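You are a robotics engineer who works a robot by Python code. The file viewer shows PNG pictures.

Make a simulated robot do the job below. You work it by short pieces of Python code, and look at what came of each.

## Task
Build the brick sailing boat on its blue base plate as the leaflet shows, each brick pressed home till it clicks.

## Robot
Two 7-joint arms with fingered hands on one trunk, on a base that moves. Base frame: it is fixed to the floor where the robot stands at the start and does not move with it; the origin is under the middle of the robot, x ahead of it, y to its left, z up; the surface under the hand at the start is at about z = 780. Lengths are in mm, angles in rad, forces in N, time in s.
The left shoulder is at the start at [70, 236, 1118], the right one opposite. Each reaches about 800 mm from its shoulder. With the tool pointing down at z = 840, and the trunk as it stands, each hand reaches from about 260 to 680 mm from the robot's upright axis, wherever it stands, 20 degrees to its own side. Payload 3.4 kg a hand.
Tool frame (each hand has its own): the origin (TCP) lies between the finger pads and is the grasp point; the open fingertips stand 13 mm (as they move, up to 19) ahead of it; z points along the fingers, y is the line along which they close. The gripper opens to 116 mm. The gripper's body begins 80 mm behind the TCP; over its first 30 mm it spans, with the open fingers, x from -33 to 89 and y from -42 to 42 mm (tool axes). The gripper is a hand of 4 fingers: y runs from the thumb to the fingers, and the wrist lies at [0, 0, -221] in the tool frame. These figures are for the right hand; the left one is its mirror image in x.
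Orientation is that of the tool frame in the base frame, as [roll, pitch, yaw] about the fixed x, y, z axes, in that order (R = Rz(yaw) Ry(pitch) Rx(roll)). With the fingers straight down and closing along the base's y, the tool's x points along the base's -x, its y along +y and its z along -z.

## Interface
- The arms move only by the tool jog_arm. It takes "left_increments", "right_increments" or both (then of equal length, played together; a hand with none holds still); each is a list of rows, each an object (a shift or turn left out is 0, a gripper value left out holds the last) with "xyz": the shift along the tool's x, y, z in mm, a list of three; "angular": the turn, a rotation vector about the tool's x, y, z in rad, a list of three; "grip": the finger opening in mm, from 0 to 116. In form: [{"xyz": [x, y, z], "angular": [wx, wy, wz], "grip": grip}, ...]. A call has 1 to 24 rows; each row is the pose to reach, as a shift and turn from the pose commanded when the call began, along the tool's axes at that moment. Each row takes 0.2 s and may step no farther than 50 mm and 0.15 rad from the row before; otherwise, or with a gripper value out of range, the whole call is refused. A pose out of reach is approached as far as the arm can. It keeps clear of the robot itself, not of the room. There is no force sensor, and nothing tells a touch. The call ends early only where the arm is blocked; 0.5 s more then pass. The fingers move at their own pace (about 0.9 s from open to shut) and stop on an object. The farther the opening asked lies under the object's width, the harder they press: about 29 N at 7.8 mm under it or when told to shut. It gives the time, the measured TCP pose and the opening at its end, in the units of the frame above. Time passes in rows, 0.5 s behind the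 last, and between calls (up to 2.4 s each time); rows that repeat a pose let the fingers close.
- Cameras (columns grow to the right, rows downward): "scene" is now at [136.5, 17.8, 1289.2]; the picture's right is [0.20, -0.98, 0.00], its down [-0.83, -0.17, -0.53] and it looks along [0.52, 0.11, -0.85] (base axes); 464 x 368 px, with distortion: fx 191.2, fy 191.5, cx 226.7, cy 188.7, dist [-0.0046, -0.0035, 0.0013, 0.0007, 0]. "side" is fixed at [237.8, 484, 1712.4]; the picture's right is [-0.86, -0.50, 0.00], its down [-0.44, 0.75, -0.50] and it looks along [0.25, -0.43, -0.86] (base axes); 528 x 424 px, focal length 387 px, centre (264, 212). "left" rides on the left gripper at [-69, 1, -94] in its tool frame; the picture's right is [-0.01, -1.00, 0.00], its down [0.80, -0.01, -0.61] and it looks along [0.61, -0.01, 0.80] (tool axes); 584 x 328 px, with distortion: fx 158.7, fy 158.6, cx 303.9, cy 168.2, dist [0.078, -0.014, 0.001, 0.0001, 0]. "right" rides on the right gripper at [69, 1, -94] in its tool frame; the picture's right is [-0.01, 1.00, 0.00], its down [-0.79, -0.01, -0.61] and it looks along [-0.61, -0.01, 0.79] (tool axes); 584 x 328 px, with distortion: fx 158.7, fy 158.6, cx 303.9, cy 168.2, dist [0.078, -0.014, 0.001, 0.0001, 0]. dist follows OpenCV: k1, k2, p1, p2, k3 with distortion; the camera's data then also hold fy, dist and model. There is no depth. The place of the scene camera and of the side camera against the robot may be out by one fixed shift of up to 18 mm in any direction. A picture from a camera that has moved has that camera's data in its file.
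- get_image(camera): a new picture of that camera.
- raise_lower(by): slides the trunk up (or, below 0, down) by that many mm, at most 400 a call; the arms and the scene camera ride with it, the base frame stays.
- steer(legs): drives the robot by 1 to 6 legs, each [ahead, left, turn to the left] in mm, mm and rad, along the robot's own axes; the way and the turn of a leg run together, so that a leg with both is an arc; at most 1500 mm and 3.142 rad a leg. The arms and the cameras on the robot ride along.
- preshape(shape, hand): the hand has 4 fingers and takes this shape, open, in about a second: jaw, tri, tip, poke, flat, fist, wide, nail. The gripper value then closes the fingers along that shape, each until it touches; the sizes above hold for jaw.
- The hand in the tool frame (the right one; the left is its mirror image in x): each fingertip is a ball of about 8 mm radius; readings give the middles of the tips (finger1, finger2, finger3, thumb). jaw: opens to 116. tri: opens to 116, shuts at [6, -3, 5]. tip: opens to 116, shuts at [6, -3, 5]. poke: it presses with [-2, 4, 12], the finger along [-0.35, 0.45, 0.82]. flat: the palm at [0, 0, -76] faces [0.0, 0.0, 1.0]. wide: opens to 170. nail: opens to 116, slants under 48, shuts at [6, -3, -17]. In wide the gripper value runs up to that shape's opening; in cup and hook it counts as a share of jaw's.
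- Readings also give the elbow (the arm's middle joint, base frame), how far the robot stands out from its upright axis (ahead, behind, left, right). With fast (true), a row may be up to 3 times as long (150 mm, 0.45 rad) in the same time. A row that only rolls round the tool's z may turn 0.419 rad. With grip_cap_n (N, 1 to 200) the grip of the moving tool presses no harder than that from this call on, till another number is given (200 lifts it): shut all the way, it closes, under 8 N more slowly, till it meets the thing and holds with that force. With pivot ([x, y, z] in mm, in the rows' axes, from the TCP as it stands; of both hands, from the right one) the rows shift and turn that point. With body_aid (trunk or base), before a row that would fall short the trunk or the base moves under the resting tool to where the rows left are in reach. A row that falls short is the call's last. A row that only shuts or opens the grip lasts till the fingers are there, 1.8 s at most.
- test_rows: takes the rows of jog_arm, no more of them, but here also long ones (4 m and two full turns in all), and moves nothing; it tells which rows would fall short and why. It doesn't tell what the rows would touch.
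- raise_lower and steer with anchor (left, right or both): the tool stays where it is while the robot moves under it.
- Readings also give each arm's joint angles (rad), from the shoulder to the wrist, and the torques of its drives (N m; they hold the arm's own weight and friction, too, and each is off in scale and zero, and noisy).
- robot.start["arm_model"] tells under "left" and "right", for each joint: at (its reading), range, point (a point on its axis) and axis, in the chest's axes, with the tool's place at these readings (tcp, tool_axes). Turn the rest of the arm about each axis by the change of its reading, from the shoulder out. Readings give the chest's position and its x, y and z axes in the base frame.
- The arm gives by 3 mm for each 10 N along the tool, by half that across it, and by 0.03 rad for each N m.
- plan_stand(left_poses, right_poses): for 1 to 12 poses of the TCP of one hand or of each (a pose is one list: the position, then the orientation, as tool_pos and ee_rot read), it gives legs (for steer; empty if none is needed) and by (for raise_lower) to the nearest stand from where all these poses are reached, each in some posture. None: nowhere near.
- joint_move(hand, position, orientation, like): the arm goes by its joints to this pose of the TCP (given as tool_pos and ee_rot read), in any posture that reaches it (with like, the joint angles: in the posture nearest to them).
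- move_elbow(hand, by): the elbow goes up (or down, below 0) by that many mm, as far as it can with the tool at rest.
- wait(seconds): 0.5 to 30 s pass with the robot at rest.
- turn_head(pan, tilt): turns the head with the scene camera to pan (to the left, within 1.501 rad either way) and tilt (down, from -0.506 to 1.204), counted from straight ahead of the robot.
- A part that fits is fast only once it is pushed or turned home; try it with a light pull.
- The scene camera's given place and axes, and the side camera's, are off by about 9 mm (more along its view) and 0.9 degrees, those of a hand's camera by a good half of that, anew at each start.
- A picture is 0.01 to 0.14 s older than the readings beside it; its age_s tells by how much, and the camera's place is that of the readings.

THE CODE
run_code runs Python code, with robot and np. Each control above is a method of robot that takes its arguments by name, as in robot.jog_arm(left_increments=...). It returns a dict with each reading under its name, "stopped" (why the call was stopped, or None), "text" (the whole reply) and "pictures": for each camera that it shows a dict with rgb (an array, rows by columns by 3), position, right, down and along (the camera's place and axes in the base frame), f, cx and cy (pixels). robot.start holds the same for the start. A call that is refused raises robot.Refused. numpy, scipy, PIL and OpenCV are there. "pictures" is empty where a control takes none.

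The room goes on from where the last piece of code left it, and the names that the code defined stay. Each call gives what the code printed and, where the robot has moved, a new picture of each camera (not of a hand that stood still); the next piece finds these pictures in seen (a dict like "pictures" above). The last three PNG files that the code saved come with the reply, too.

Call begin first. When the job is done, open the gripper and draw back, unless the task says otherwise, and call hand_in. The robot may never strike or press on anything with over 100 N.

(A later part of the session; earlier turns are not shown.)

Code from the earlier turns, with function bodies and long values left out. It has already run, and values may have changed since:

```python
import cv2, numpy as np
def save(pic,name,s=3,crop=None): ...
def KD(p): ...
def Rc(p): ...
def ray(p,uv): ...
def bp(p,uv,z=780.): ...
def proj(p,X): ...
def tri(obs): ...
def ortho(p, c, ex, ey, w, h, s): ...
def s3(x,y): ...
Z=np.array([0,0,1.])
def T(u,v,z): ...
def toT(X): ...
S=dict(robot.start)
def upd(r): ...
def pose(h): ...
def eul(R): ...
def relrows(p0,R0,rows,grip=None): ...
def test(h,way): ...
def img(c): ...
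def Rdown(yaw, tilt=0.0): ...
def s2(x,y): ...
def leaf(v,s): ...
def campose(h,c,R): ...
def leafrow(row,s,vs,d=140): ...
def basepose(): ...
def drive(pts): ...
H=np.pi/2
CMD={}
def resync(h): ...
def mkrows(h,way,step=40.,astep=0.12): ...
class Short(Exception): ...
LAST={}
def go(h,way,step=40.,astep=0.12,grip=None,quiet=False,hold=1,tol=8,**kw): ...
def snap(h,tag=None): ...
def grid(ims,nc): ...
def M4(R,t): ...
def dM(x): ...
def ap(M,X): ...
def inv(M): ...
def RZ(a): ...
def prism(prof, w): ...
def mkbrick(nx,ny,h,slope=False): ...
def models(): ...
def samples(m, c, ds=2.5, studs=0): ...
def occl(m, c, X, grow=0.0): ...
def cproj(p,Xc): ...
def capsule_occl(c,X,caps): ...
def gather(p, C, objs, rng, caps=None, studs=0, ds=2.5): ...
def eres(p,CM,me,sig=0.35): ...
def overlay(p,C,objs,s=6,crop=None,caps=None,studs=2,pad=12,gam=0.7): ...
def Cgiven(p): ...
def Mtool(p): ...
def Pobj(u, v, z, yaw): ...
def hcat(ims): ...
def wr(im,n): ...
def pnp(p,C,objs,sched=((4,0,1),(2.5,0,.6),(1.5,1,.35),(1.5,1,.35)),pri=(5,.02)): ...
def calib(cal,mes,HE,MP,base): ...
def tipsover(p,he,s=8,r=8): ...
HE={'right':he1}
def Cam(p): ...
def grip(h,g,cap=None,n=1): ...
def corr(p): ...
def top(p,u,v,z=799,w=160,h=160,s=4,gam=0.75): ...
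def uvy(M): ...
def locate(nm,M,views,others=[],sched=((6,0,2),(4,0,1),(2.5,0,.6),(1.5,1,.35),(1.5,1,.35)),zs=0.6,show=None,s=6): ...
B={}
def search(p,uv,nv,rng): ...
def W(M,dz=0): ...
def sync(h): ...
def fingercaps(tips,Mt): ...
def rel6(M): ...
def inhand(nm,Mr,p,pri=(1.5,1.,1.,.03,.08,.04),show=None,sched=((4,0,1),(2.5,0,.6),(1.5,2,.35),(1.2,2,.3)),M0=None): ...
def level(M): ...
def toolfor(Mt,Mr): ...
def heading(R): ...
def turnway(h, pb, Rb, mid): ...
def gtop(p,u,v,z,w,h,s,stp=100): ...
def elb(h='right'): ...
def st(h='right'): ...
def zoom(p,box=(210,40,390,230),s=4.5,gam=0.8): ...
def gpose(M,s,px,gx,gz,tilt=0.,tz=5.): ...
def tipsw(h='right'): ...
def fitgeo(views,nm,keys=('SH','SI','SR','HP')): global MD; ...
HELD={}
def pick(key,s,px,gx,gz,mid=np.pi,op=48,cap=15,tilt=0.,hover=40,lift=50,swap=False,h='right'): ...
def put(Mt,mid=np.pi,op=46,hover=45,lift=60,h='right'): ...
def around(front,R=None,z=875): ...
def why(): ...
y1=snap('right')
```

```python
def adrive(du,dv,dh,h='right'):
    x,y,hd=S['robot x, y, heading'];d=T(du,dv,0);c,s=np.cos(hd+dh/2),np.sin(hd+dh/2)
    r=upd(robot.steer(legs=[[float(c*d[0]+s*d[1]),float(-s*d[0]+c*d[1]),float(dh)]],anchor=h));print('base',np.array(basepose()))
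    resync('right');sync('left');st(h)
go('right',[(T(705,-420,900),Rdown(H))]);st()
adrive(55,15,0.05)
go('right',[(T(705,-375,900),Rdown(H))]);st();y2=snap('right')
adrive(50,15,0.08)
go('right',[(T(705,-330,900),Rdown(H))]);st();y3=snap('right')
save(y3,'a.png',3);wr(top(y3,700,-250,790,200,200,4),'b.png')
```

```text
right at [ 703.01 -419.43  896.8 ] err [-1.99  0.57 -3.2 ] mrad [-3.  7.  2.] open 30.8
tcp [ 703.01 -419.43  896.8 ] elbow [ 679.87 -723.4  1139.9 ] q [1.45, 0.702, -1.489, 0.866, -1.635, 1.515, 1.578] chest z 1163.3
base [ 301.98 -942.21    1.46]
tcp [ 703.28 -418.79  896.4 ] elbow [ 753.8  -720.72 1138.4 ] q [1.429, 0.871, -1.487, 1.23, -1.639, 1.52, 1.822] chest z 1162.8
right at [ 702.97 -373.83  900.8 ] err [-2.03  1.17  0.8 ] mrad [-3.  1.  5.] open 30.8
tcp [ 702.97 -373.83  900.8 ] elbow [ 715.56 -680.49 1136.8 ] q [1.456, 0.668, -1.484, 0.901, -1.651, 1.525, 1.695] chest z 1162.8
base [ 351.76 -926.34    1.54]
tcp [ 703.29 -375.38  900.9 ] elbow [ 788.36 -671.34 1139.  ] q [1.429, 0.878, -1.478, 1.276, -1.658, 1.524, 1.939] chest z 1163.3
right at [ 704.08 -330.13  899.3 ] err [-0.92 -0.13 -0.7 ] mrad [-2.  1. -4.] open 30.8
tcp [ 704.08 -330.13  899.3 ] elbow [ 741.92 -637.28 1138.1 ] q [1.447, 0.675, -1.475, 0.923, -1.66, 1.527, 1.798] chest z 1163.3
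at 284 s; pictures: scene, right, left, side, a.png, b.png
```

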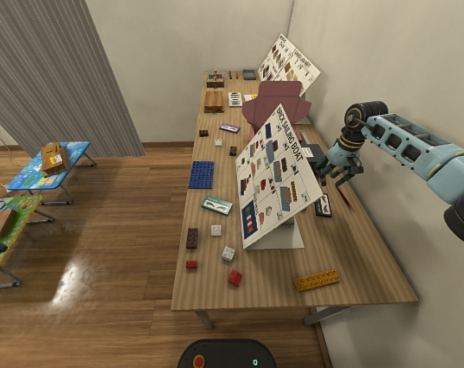

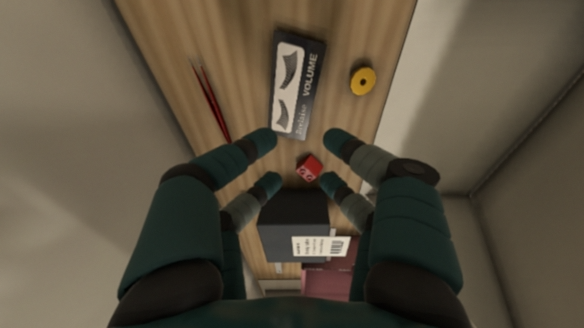

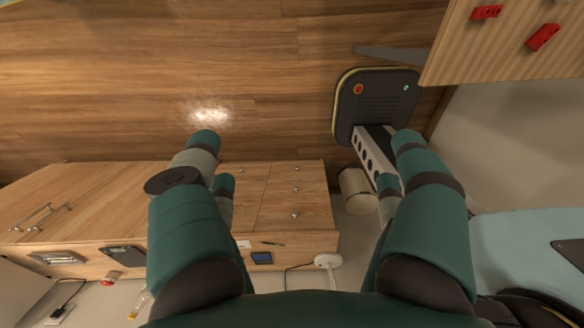

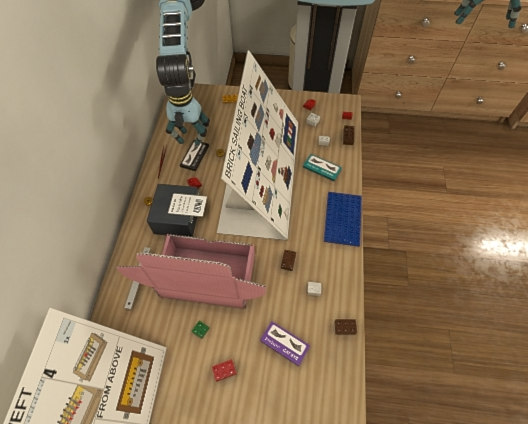

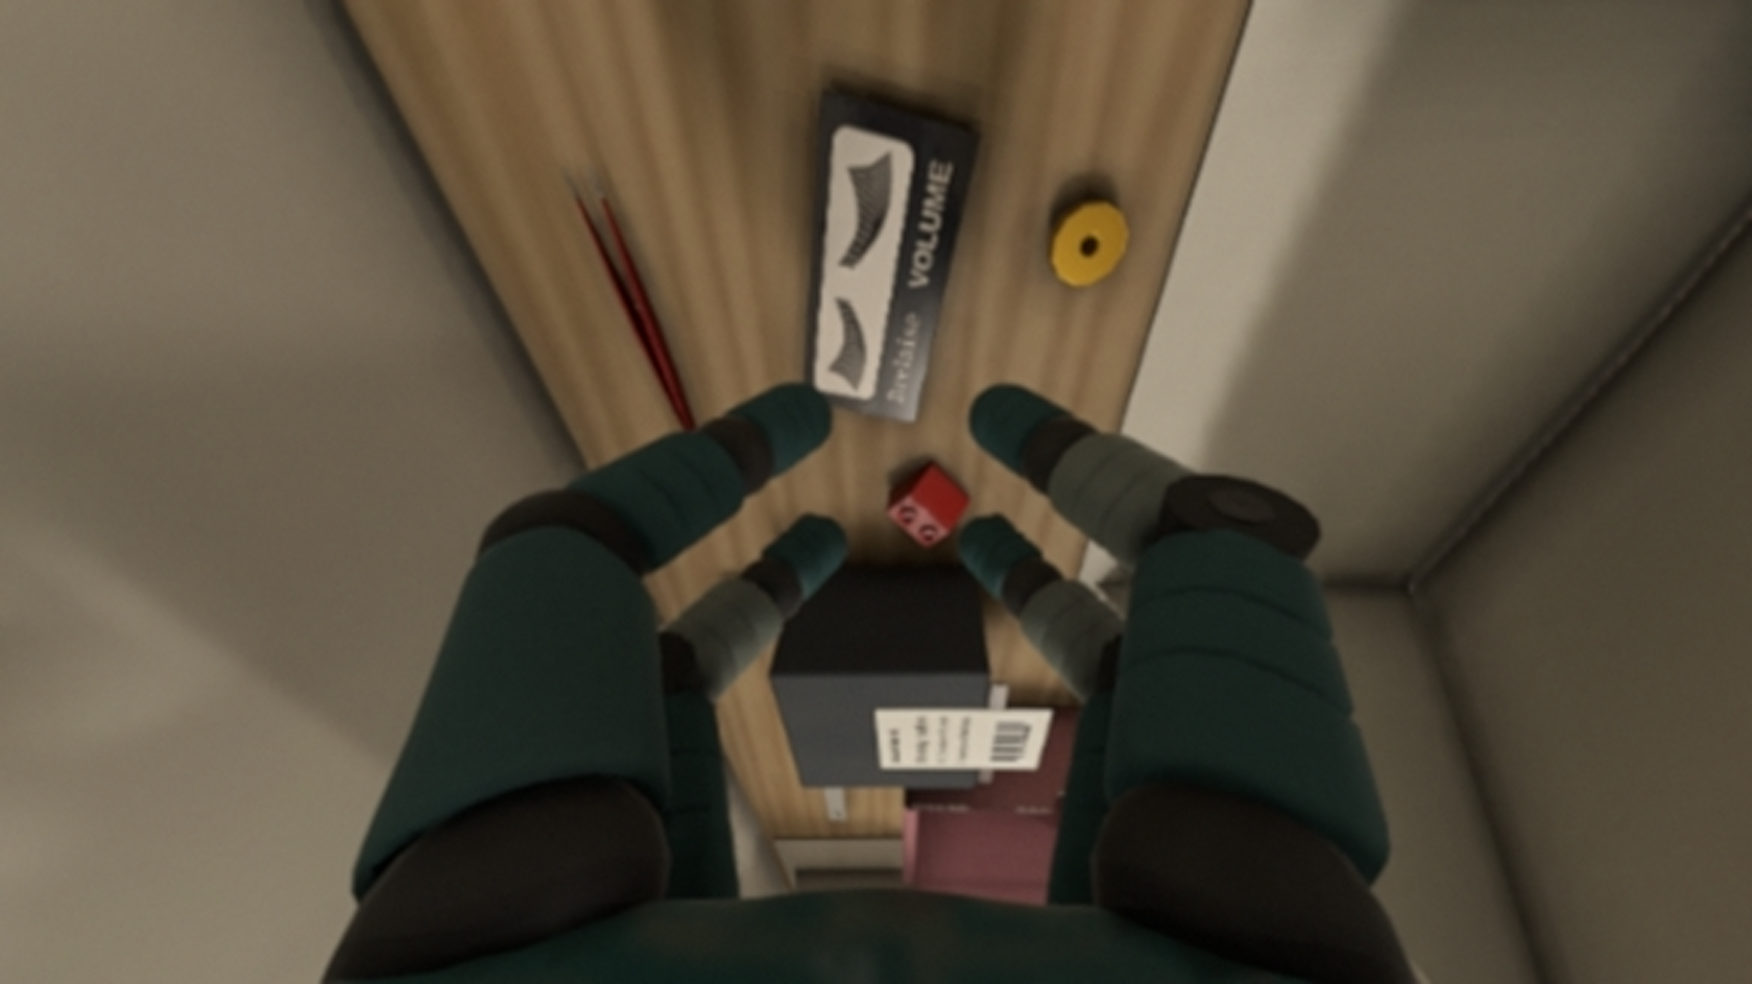

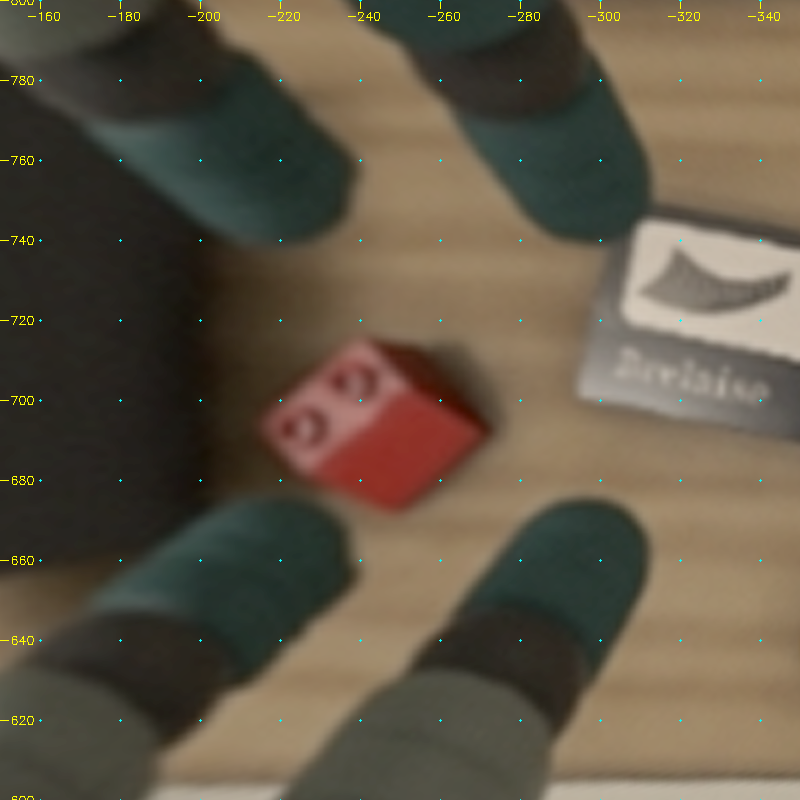

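```python
B['rsA']=locate('sl',Pobj(694,-245,780,np.radians(-48)),[y3,y2],show='a.png',s=10)
for a,b in [((961,790),(989,674)),((794,792),(771,676)),((1013,813),(1053,711))]:
    X,e=tri([(corr(y1),s3(*a)),(corr(y3),s3(*b))]);print(toT(X),e)
print('foot',toT(bp(corr(y3),[s3(900,566)],780)),toT(bp(corr(y1),[s3(955,684),s3(807,686)],780)))
print('wall',toT(bp(corr(y3),[s3(340,0),s3(580,455)],780)))
def fingerpt(p,uv,x):
    he=HE[p['hand']];K,D=KD(p);n=cv2.undistortPointsIter(np.array([[uv]],float),K,D,None,None,(3,100,1e-9)).ravel()
    d=he[:3,:3]@np.r_[n,1];o=he[:3,3];return o+d*(x-o[0])/d[0]
for uv in [(785,420),(735,455),(560,540),(480,545),(520,850),(355,880),(1240,520),(1320,530)]: print(uv,fingerpt(y3,s3(*uv),19))
```

```text
sl [ 692.75 -246.67  780.15  -49.12] med res [0.27, 0.25] dv [-0.   -0.12 -0.19  0.    0.12  0.04]
[ 664.41 -191.95  854.96] [0.04414786390922621, 0.05658679173907534]
[ 768.2  -193.19  856.09] [0.5103349048054158, 0.644159072462813]
[ 628.4  -160.42  855.02] [0.12652282105173415, 0.15880878919408412]
foot [ 709.17 -190.6   780.  ] [[ 661.64 -186.39  780.  ]
 [ 774.19 -184.83  780.  ]]
wall [[ 868.55 -422.92  780.  ]
 [ 867.68 -269.14  780.  ]]
(785, 420) [ 19.   -25.23   2.69]
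(735, 455) [ 19.   -31.66 -12.04]
(560, 540) [ 19.   -49.7  -36.65]
(480, 545) [ 19.   -59.96 -37.67]
(520, 850) [ 19.   -30.08 -75.47]
(355, 880) [ 19.   -41.46 -77.  ]
(1240, 520) [ 19.    54.36 -31.31]
(1320, 530) [ 19.    64.66 -33.6 ]
at 284 s; pictures: a.png
```

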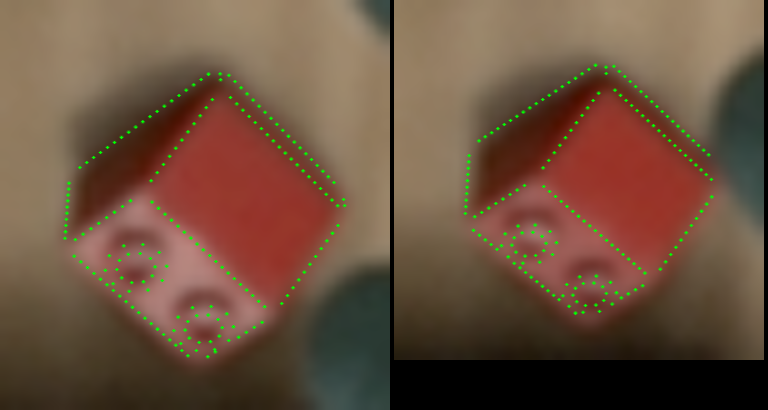

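```python
go('right',[(T(680,-320,900),Rdown(2.6))]);st()
adrive(25,12,0.07)
go('right',[(T(680,-280,900),Rdown(3.4))]);st()
adrive(25,12,0.08)
Qy=M4(RZ(np.radians(4)),[0,0,0])
Gp=gpose(B['rsA']@Qy,-1,19,-2.5,12)
print(test('right',[W(Gp,85),W(Gp,0)]))
go('right',[W(Gp,85)],grip=40);st();y4=snap('right')
B['rsA']=locate('sl',B['rsA'],[y4],show='a.png',s=10)
wr(hcat([top(y4,690,-250,790,160,160,4),top(y4,690,-220,855,160,160,4)]),'b.png')
```

```text
right at [ 678.27 -319.28  898.5 ] err [-1.73  0.72 -1.5 ] mrad [-4. -5. -1.] open 30.8
tcp [ 678.27 -319.28  898.5 ] elbow [ 724.   -620.46 1139.7 ] q [1.457, 0.59, -1.487, 0.85, -1.658, 1.527, 0.78] chest z 1163.3
base [ 374.99 -916.06    1.62]
tcp [ 680.36 -322.02  899.7 ] elbow [ 774.42 -611.72 1134.8 ] q [1.436, 0.785, -1.477, 1.136, -1.653, 1.525, 0.937] chest z 1163.3
right at [ 680.64 -277.21  900.  ] err [0.64 2.79 0.  ] mrad [ 1. -3.  4.] open 30.8
tcp [ 680.64 -277.21  900.  ] elbow [ 721.18 -581.61 1143.2 ] q [1.464, 0.567, -1.485, 0.747, -1.656, 1.52, -0.035] chest z 1163.5
base [ 402.25 -904.25    1.7 ]
tcp [ 680.26 -276.83  901.6 ] elbow [ 775.58 -570.44 1137.9 ] q [1.442, 0.792, -1.478, 1.073, -1.655, 1.518, 0.148] chest z 1163.3
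every row is in reach
right fingertips at the last pose, as now bent (base frame): [[756.0, 39.0, 791.0], [742.0, 4.0, 791.0], [699.0, 21.0, 791.0], [713.0, 56.0, 792.0]]
right at [ 680.89 -259.36  881.5 ] err [-0.17 -1.05 -0.65] mrad [-5.  2.  2.] open 40.3
tcp [ 680.89 -259.36  881.5 ] elbow [ 747.02 -557.11 1129.1 ] q [1.421, 0.684, -1.485, 0.867, -1.649, 1.491, -0.473] chest z 1163.3
sl [ 693.37 -247.48  780.21  -48.16] med res [0.16] dv [ 0.   -0.   -0.06]
at 294 s; pictures: scene, right, left, side, a.png, b.png
```

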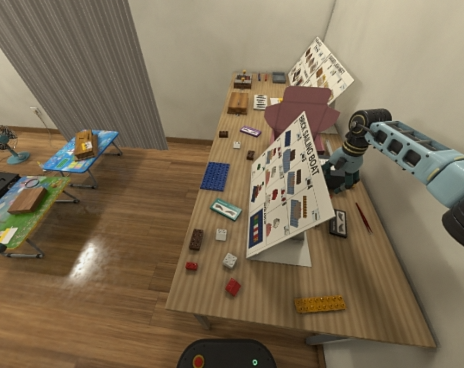

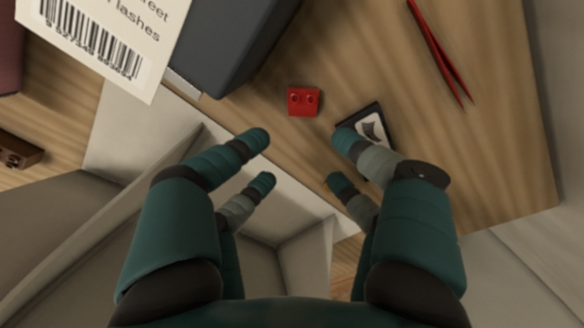

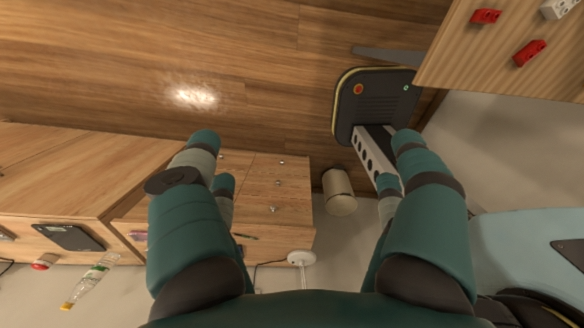

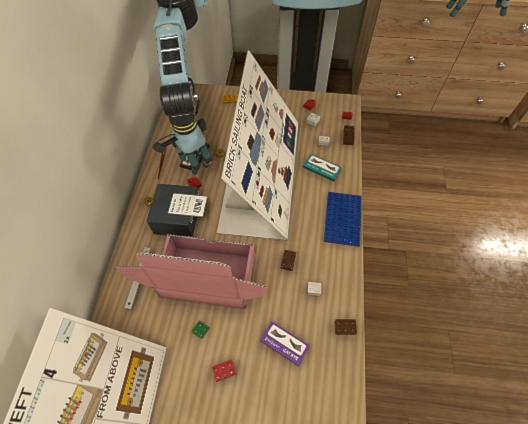

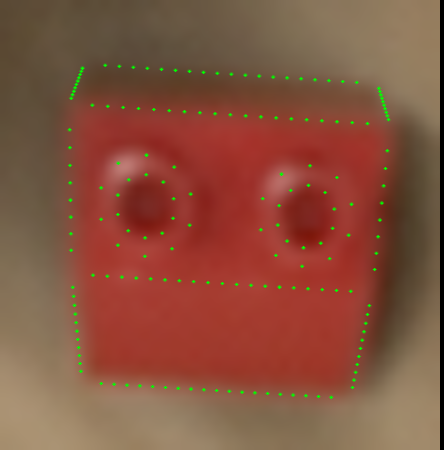

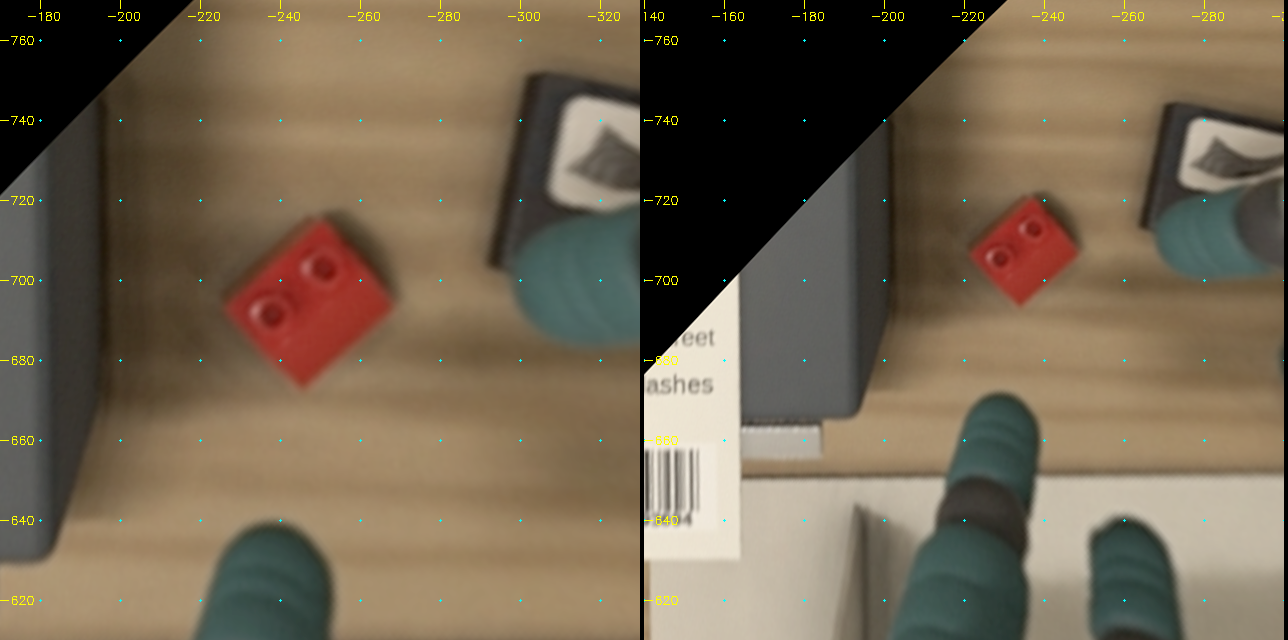

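```python
Qy=M4(RZ(np.radians(2.5)),[0,0,0])
Gp=gpose(B['rsA']@Qy,-1,19,-2.5,12.3)
for dz in (50,28,12,0):
    sync('right');go('right',[W(Gp,dz)],step=8,tol=4)
b=snap('right');Mr=inhand('sl',inv(Mtool(b))@B['rsA'],b)
grip('right',20,cap=15);upd(robot.wait(seconds=0.5))
go('right',[(CMD['right'][0]+15*Z,None),(CMD['right'][0]+T(-3,-10,50),None),(CMD['right'][0]+T(-3,-15,100),None)],step=10)
c=snap('right');Mr=inhand('sl',Mr,c);HELD['right']=('rsA',Mr);st()
wr(hcat([zoom(b,(130,0,470,230),3),LAST['ov']]),'a.png')
```

```text
right at [ 682.83 -258.89  846.5 ] err [ 1.26  0.12 -1.01] mrad [3. 3. 2.] open 40.3
right at [ 679.35 -258.38  826.3 ] err [-2.22  0.63  0.79] mrad [ 3. -7. -6.] open 40.3
right at [ 682.69 -259.48  809.2 ] err [ 1.11 -0.47 -0.31] mrad [-0.  3.  2.] open 40.3
right at [ 682.14 -257.72  796.7 ] err [ 0.56  1.29 -0.81] mrad [-0.  3.  2.] open 40.3
inhand [15.92  0.66 18.01] change [-0.69  0.04 -1.56] [ 0.11 -0.08 -0.18] res 0.13
grip 24.9 [[18.1, 21.8, 4.7], [-18.5, 5.8, -1.6], [-18.9, -5.6, -1.1], [19.6, -21.3, 4.0]]
right at [ 678.21 -273.99  897.5 ] err [-0.37  0.02 -0.01] mrad [-0.  3.  2.] open 24.3
inhand [15.69  0.01 17.15] change [ 0.26 -0.63  0.86] [-0.98 -0.77  0.78] res 0.13
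tcp [ 678.21 -273.99  897.5 ] elbow [ 766.83 -566.47 1136.8 ] q [1.433, 0.77, -1.471, 1.031, -1.658, 1.518, -0.387] chest z 1163.3
at 303 s; pictures: scene, right, side, a.png
```

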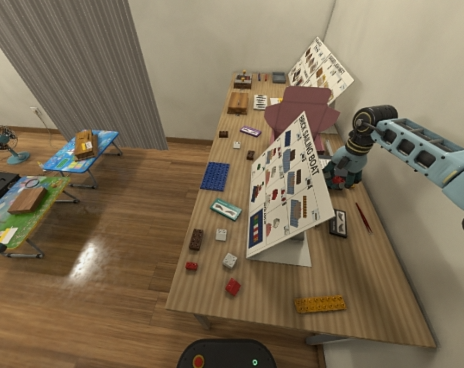

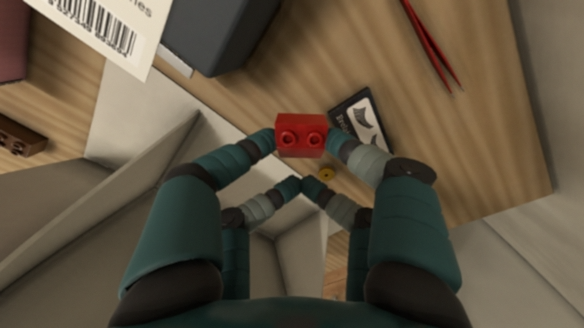

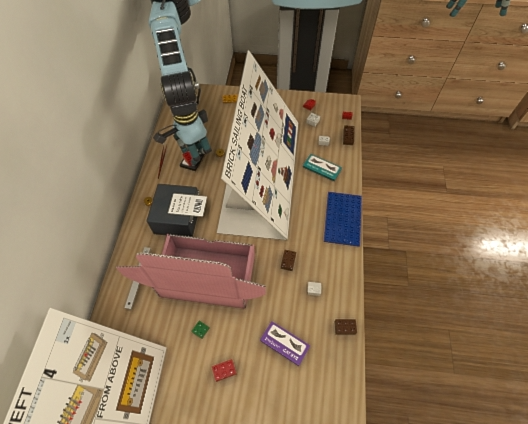

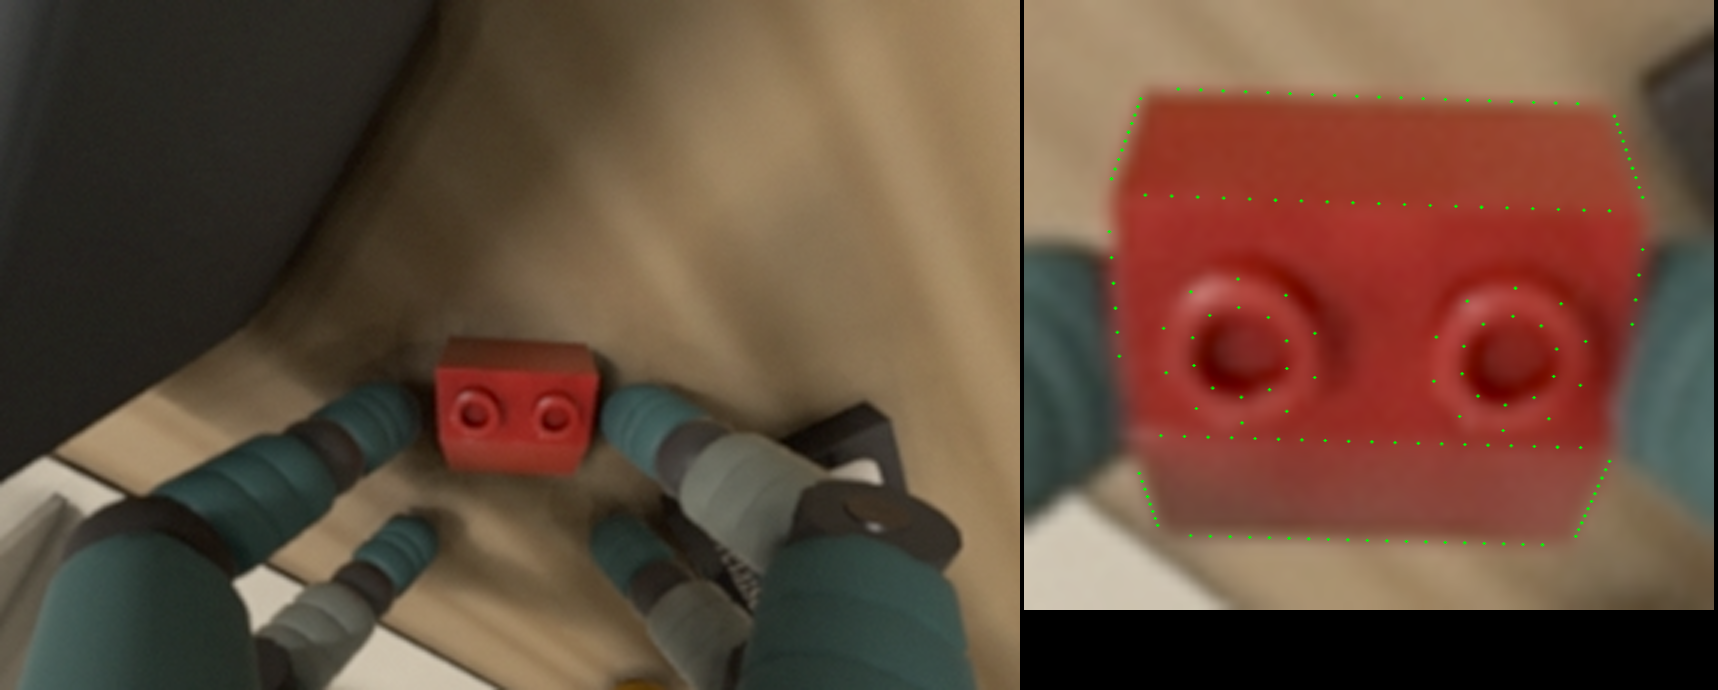

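```python
adrive(-25,-12,-0.08)
go('right',[(T(685,-322,900),Rdown(3.4))]);st()
adrive(-25,-12,-0.07)
go('right',[(T(700,-372,900),Rdown(3.2))]);st()
adrive(-50,-15,-0.08)
go('right',[(T(700,-420,900),Rdown(3.2))]);st()
adrive(-55,-15,-0.05)
go('right',[(T(690,-520,885),Rdown(3.2))]);st()
around(True,Rdown(3.3))
put(Pobj(308,-595,780,0),op=44)
```

```text
base [ 378.86 -915.65    1.62]
tcp [ 678.55 -273.7   897.7 ] elbow [ 713.14 -579.03 1136.1 ] q [1.457, 0.534, -1.475, 0.689, -1.663, 1.517, -0.571] chest z 1163.1
right at [ 686.08 -322.63  901.  ] err [ 1.08 -0.63  1.  ] mrad [3. 1. 2.] open 22.6
tcp [ 686.08 -322.63  901.  ] elbow [ 778.75 -616.08 1133.  ] q [1.424, 0.805, -1.457, 1.155, -1.667, 1.531, 0.138] chest z 1163.1
base [ 353.32 -927.77    1.55]
tcp [ 684.6  -322.54  900.4 ] elbow [ 732.81 -629.35 1138.9 ] q [1.445, 0.623, -1.459, 0.89, -1.672, 1.529, -0.016] chest z 1163.0
right at [ 700.98 -371.88  899.6 ] err [ 0.98  0.12 -0.4 ] mrad [ 2. -6.  1.] open 22.6
tcp [ 700.98 -371.88  899.6 ] elbow [ 784.47 -667.71 1137.8 ] q [1.412, 0.86, -1.45, 1.258, -1.674, 1.536, 0.314] chest z 1163.0
base [ 301.14 -940.11    1.47]
tcp [ 701.4  -372.17  899.8 ] elbow [ 712.24 -679.61 1136.9 ] q [1.438, 0.66, -1.449, 0.894, -1.676, 1.529, 0.072] chest z 1163.2
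right at [ 701.12 -419.27  899.8 ] err [ 1.12  0.73 -0.2 ] mrad [-3.  1. -3.] open 22.9
tcp [ 701.12 -419.27  899.8 ] elbow [ 755.24 -717.63 1135.1 ] q [1.407, 0.873, -1.443, 1.253, -1.672, 1.539, 0.215] chest z 1163.2
base [ 247.75 -955.52    1.41]
tcp [ 701.88 -418.51  900.9 ] elbow [ 683.29 -726.83 1136.  ] q [1.433, 0.714, -1.442, 0.902, -1.677, 1.534, -0.028] chest z 1163.3
right at [ 690.51 -519.39  883.6 ] err [ 0.51  0.61 -1.4 ] mrad [ 2. -2. -2.] open 22.9
tcp [ 690.51 -519.39  883.6 ] elbow [ 746.53 -819.66 1130.2 ] q [1.332, 1.133, -1.435, 1.569, -1.676, 1.485, 0.223] chest z 1163.3
   elbow [ 764. -901. 1148.]
   elbow [ 764. -897. 1142.]
   elbow [ 710. -765. 1104.]
   elbow [ 611. -688. 1092.]
right at [ 308.28 -610.78  841.4 ] err [-0.26 -0.1  -0.75] mrad [ 2. -3.  3.] open 22.9
inhand [16.12 -0.22 17.14] change [-0.42 -0.25  0.02] [0.82 0.97 0.32] res 0.14
right at [ 307.32 -609.72  797.3 ] err [-1.38  1.39  0.66] mrad [-1.  3.  1.] open 22.9
grip 44.0 [[18.6, 30.1, 5.1], [-18.8, 28.9, 3.7], [-19.4, -28.0, 3.9], [18.8, -29.7, 5.3]]
right at [ 308.56 -610.14  856.4 ] err [-0.14  0.97 -0.74] mrad [-1.  5.  1.] open 44.4
sl [ 307.49 -594.69  780.15    0.21] med res [0.21, 0.2] dv [ 0.12 -0.15  0.04 -0.12  0.15 -0.19]
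tcp [ 308.56 -610.14  856.4 ] elbow [ 607.19 -678.21 1104.  ] q [1.354, 0.386, -1.637, 1.962, -1.812, 1.51, -0.164] chest z 1161.2
at 332 s; pictures: scene, right, left, side, c.png
```

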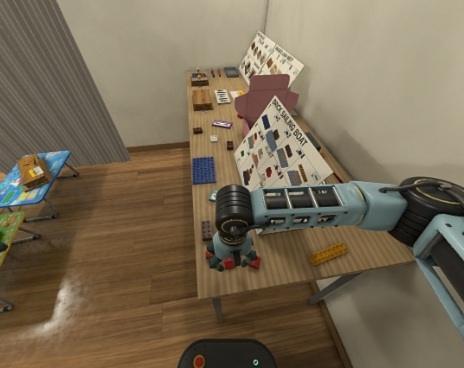

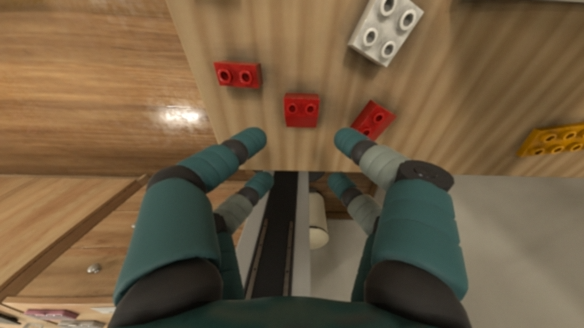

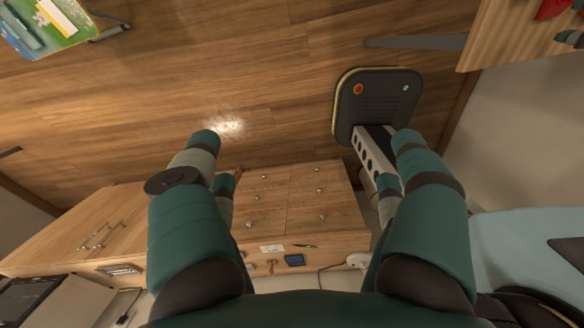

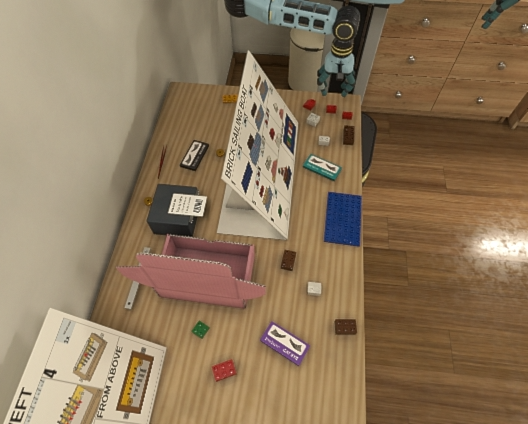

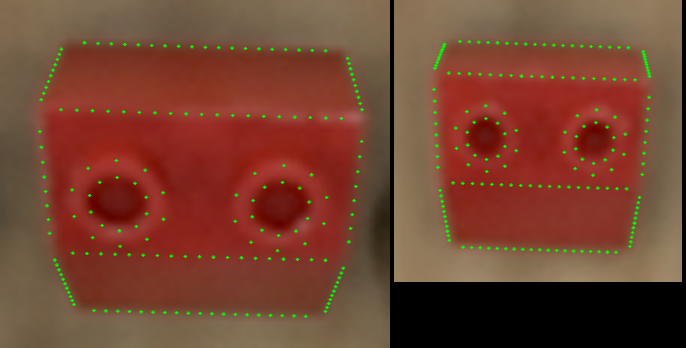

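```python
go('right',[(T(420,-660,875),Rdown(3.6)),(T(570,-650,875),Rdown(3.4))])
Gp=gpose(B['or'],1,0,0,10.)
go('right',[W(Gp,40)]);a=snap('right');B['or']=locate('p8',B['or'],[a],zs=1.)
Gp=gpose(B['or'],1,0,0,10.)
sync('right');go('right',[W(Gp,10)],step=15);sync('right');go('right',[W(Gp,0)],step=4)
a=snap('right');Mr=inhand('p8',inv(Mtool(a))@B['or'],a)
grip('right',30,cap=3);upd(robot.wait(seconds=0.5));print(S['right_fingertips'])
a=snap('right');Mr=inhand('p8',Mr,a)
p0,R0=CMD['right']
go('right',[(p0+T(30,0,0),RZ(0.5)@R0)],step=4,astep=0.06);print(S['right_fingertips'])
b=snap('right');wr(hcat([zoom(a,(180,20,420,240),3.5),zoom(b,(180,20,420,240),3.5)]),'a.png')
```

```text
right at [ 568.09 -647.85  874.4 ] err [-1.91  2.15 -0.6 ] mrad [0. 2. 2.] open 44.4
right at [ 609.51 -612.4   833.9 ] err [-0.11 -0.69 -0.45] mrad [-3. -3.  1.] open 44.4
p8 [ 610.43 -612.27  779.67  101.65] med res [0.13] dv [-0.   -0.   -0.12]
right at [ 611.35 -612.43  805.5 ] err [ 0.92 -0.16  0.83] mrad [-3. -3. -0.] open 44.4
right at [ 607.92 -610.52  793.9 ] err [-2.5   1.75 -0.77] mrad [7. 4. 1.] open 44.4
inhand [ 1.61  2.09 14.34] change [-0.53  0.24 -0.13] [-0.22  0.38  0.01] res 0.14
grip 28.5 [[19.1, 22.9, 4.6], [-19.2, 23.4, 4.9], [-18.7, -22.9, 5.9], [19.7, -22.7, 5.2]]
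[[18.7, 22.9, 3.9], [-19.2, 23.4, 4.9], [-18.7, -22.9, 5.9], [19.7, -22.7, 5.2]]
inhand [ 1.75  1.96 13.89] change [0.14 0.12 0.45] [-0.02 -0.36 -1.35] res 0.63
right at [ 637.09 -612.04  793.9 ] err [-3.34  0.23 -0.77] mrad [ 5.  4. -2.] open 31.0
[[19.0, 22.4, 4.2], [-19.2, 23.4, 4.9], [-19.5, -24.1, 4.3], [18.9, -23.5, 4.4]]
at 343 s; pictures: scene, right, side, a.png
```

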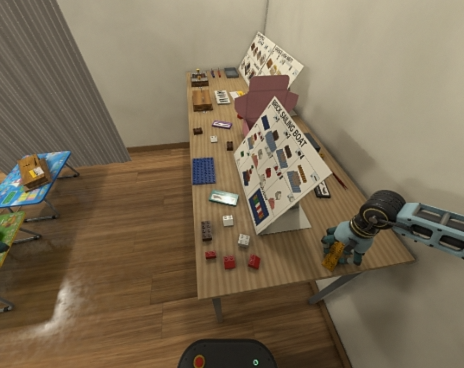

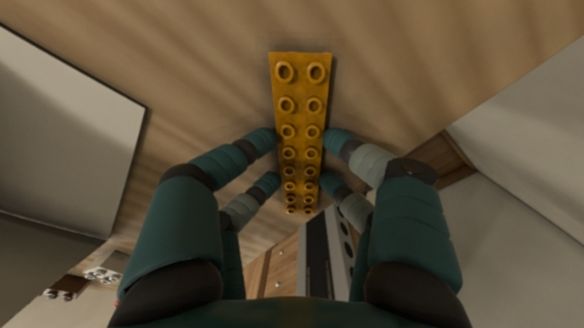

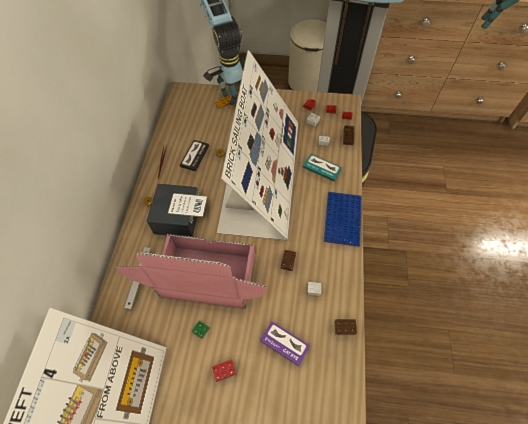

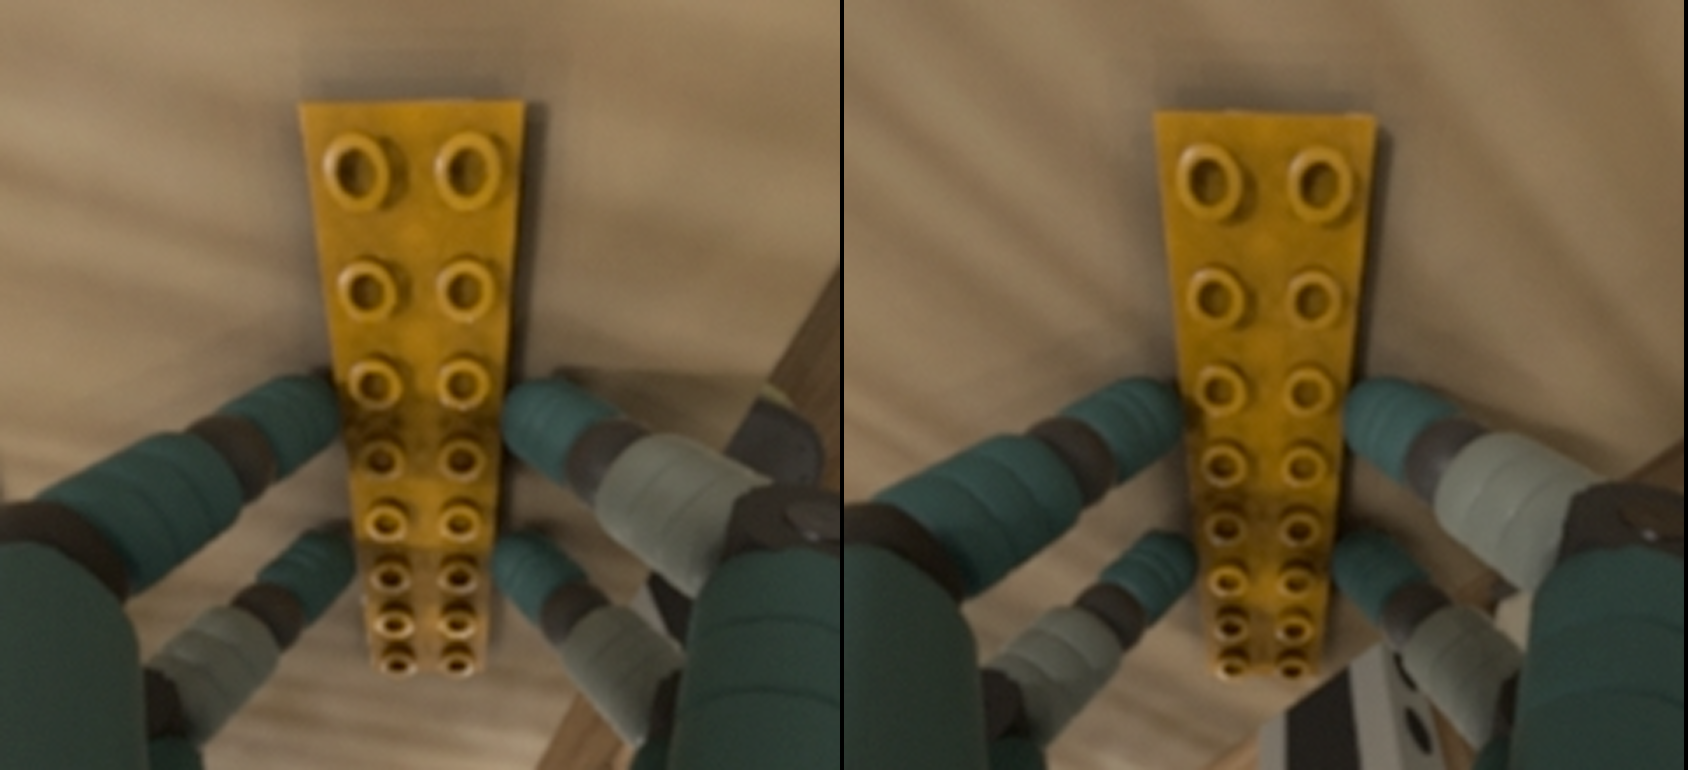

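```python
go('right',[(T(665,-612,CMD['right'][0][2]+0.4),Rdown(1.5*np.pi))],step=4,astep=0.06);st()
go('right',[(CMD['right'][0]+T(0,-25,0),None)],step=4)
b=snap('right');Mr=inhand('p8',inv(Mtool(b))@Pobj(*toT(b['tp'])[:2],779.7,np.pi),b,pri=(6,2,1,.02,.02,.06),sched=((8,0,2),(4,0,1),(2.5,0,.6),(1.5,2,.35),(1.2,2,.3)));print(S['right_fingertips'])
B['or']=Mtool(b)@Mr;print(uvy(B['or']))
wr(hcat([top(b,665,-650,780,160,160,4),LAST['ov'][::2,::2]]),'a.png')
```

```text
right at [ 665.2  -610.92  794.6 ] err [ 0.2   1.08 -0.47] mrad [ 8.  4. -4.] open 31.4
tcp [ 665.2  -610.92  794.6 ] elbow [ 764.08 -876.68 1133.9 ] q [1.218, 1.342, -1.642, 1.899, -1.792, 1.197, -1.119] chest z 1162.8
right at [ 663.97 -635.1   793.8 ] err [-1.03  1.9  -1.27] mrad [ 9.  3. -4.] open 31.4
inhand [ 0.59 -0.1  14.65] change [ 0.72  0.14 -0.55] [ 0.13 -0.02 -1.57] res 0.21
[[19.3, 23.6, 4.5], [-19.2, 23.4, 4.9], [-19.5, -24.1, 4.3], [18.9, -23.5, 4.4]]
[ 663.84 -634.38  779.15  178.43]
at 348 s; pictures: scene, right, side, a.png
```

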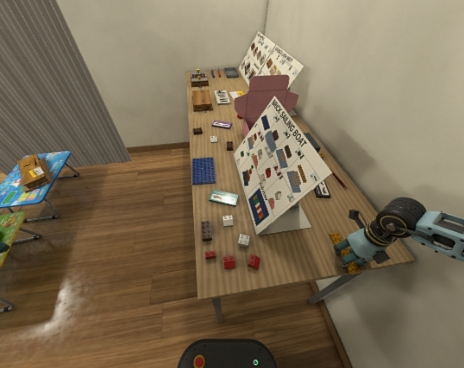

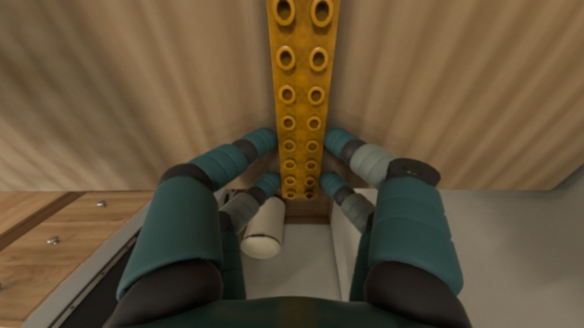

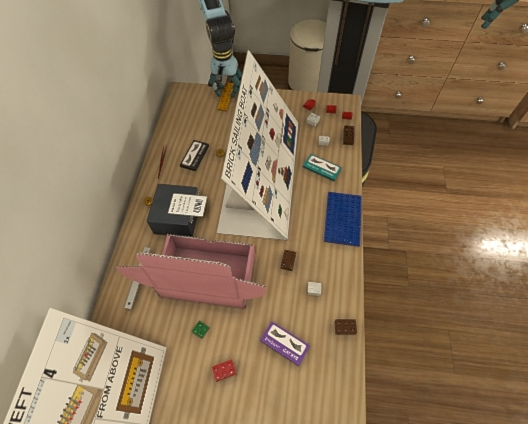

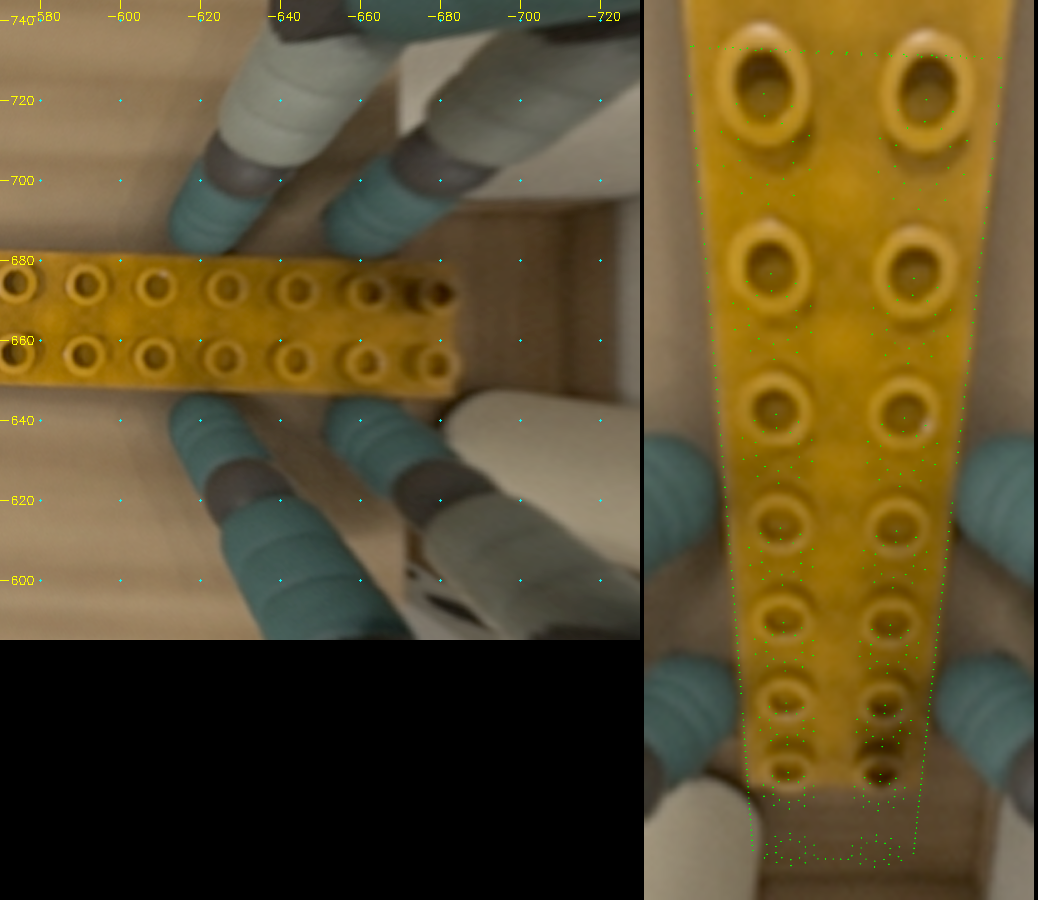

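```python
grip('right',42);go('right',[(T(665,-600,835),None)],step=12)
a=snap('right');B['or']=locate('p8',Pobj(663.8,-613,779.5,np.radians(178.4)),[a],zs=1.,show='a.png')
grip('right',0,cap=3);upd(robot.wait(seconds=0.5));print(S['right_fingertips'])
wr(top(a,665,-620,780,200,140,4),'b.png')
```

```text
grip 42.2 [[18.6, 29.0, 5.0], [-18.7, 28.7, 5.4], [-18.8, -29.2, 5.2], [18.6, -28.6, 3.8]]
right at [ 663.7  -600.71  833.3 ] err [-1.3  -0.71 -1.7 ] mrad [ 8.  4. -4.] open 42.2
p8 [ 664.21 -614.43  779.86  178.48] med res [0.2] dv [ 0.   -0.   -0.13]
grip 0.0 [[18.7, 4.7, 4.5], [-19.4, 6.1, 5.3], [-19.0, -5.0, 5.8], [18.7, -8.4, 4.5]]
[[18.7, 4.7, 4.5], [-19.4, 6.1, 5.3], [-19.2, -6.3, 4.7], [18.6, -7.8, 4.8]]
at 353 s; pictures: scene, right, side, a.png, b.png
```

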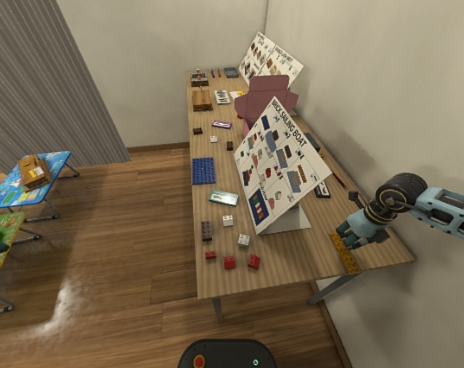

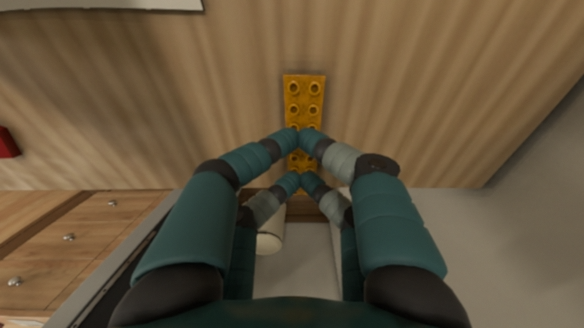

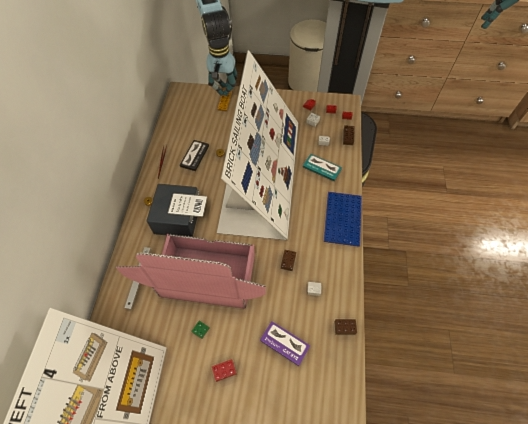

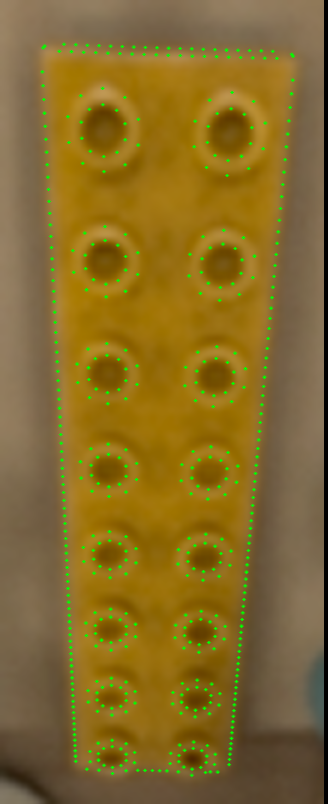

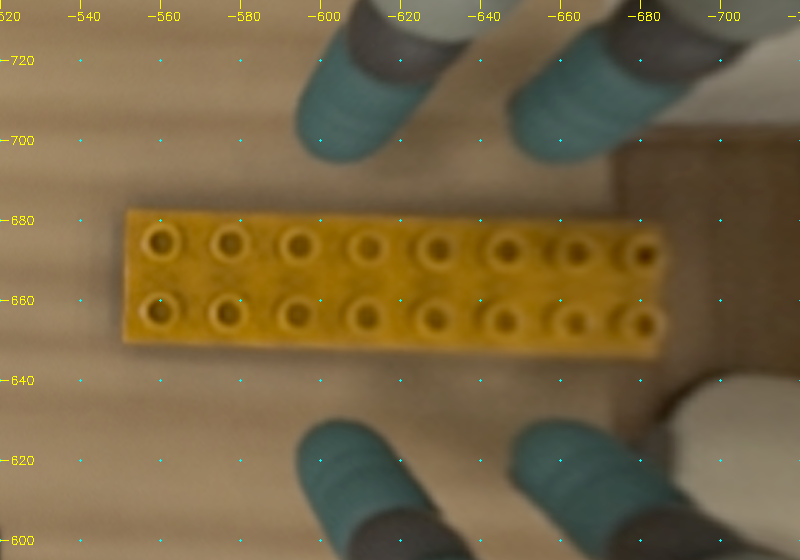

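```python
Rp=Rdown(1.5*np.pi-0.02)
go('right',[(T(666.5,-519,830),Rp)]);st()
sync('right');go('right',[(T(666.5,-519,804),Rp)],step=10);sync('right');go('right',[(T(666.5,-519,795.3),Rp)],step=4)
go('right',[(T(666,-551,795.3),Rp)],step=4)
a=snap('right');wr(top(a,665,-620,786,200,140,4),'a.png');print(S['right_fingertips'])
```

```text
right at [ 664.63 -518.09  829.8 ] err [-1.87  0.91 -0.2 ] mrad [4. 7. 0.] open 0.0
tcp [ 664.63 -518.09  829.8 ] elbow [ 737.89 -809.1  1127.3 ] q [1.335, 1.079, -1.595, 1.564, -1.677, 1.332, -1.204] chest z 1161.5
right at [ 665.43 -518.76  802.9 ] err [-1.07  0.24 -1.1 ] mrad [ 2.  1. -2.] open 0.0
right at [ 668.49 -519.74  794.5 ] err [ 1.99 -0.74 -0.8 ] mrad [ 2.  1. -2.] open 0.0
right at [ 668.09 -550.36  797.1 ] err [2.09 0.64 1.8 ] mrad [ 4.  1. -2.] open 0.0
[[18.7, 4.7, 4.5], [-19.4, 6.1, 5.3], [-19.2, -6.3, 4.7], [19.5, -7.1, 3.8]]
at 358 s; pictures: scene, right, side, a.png
```

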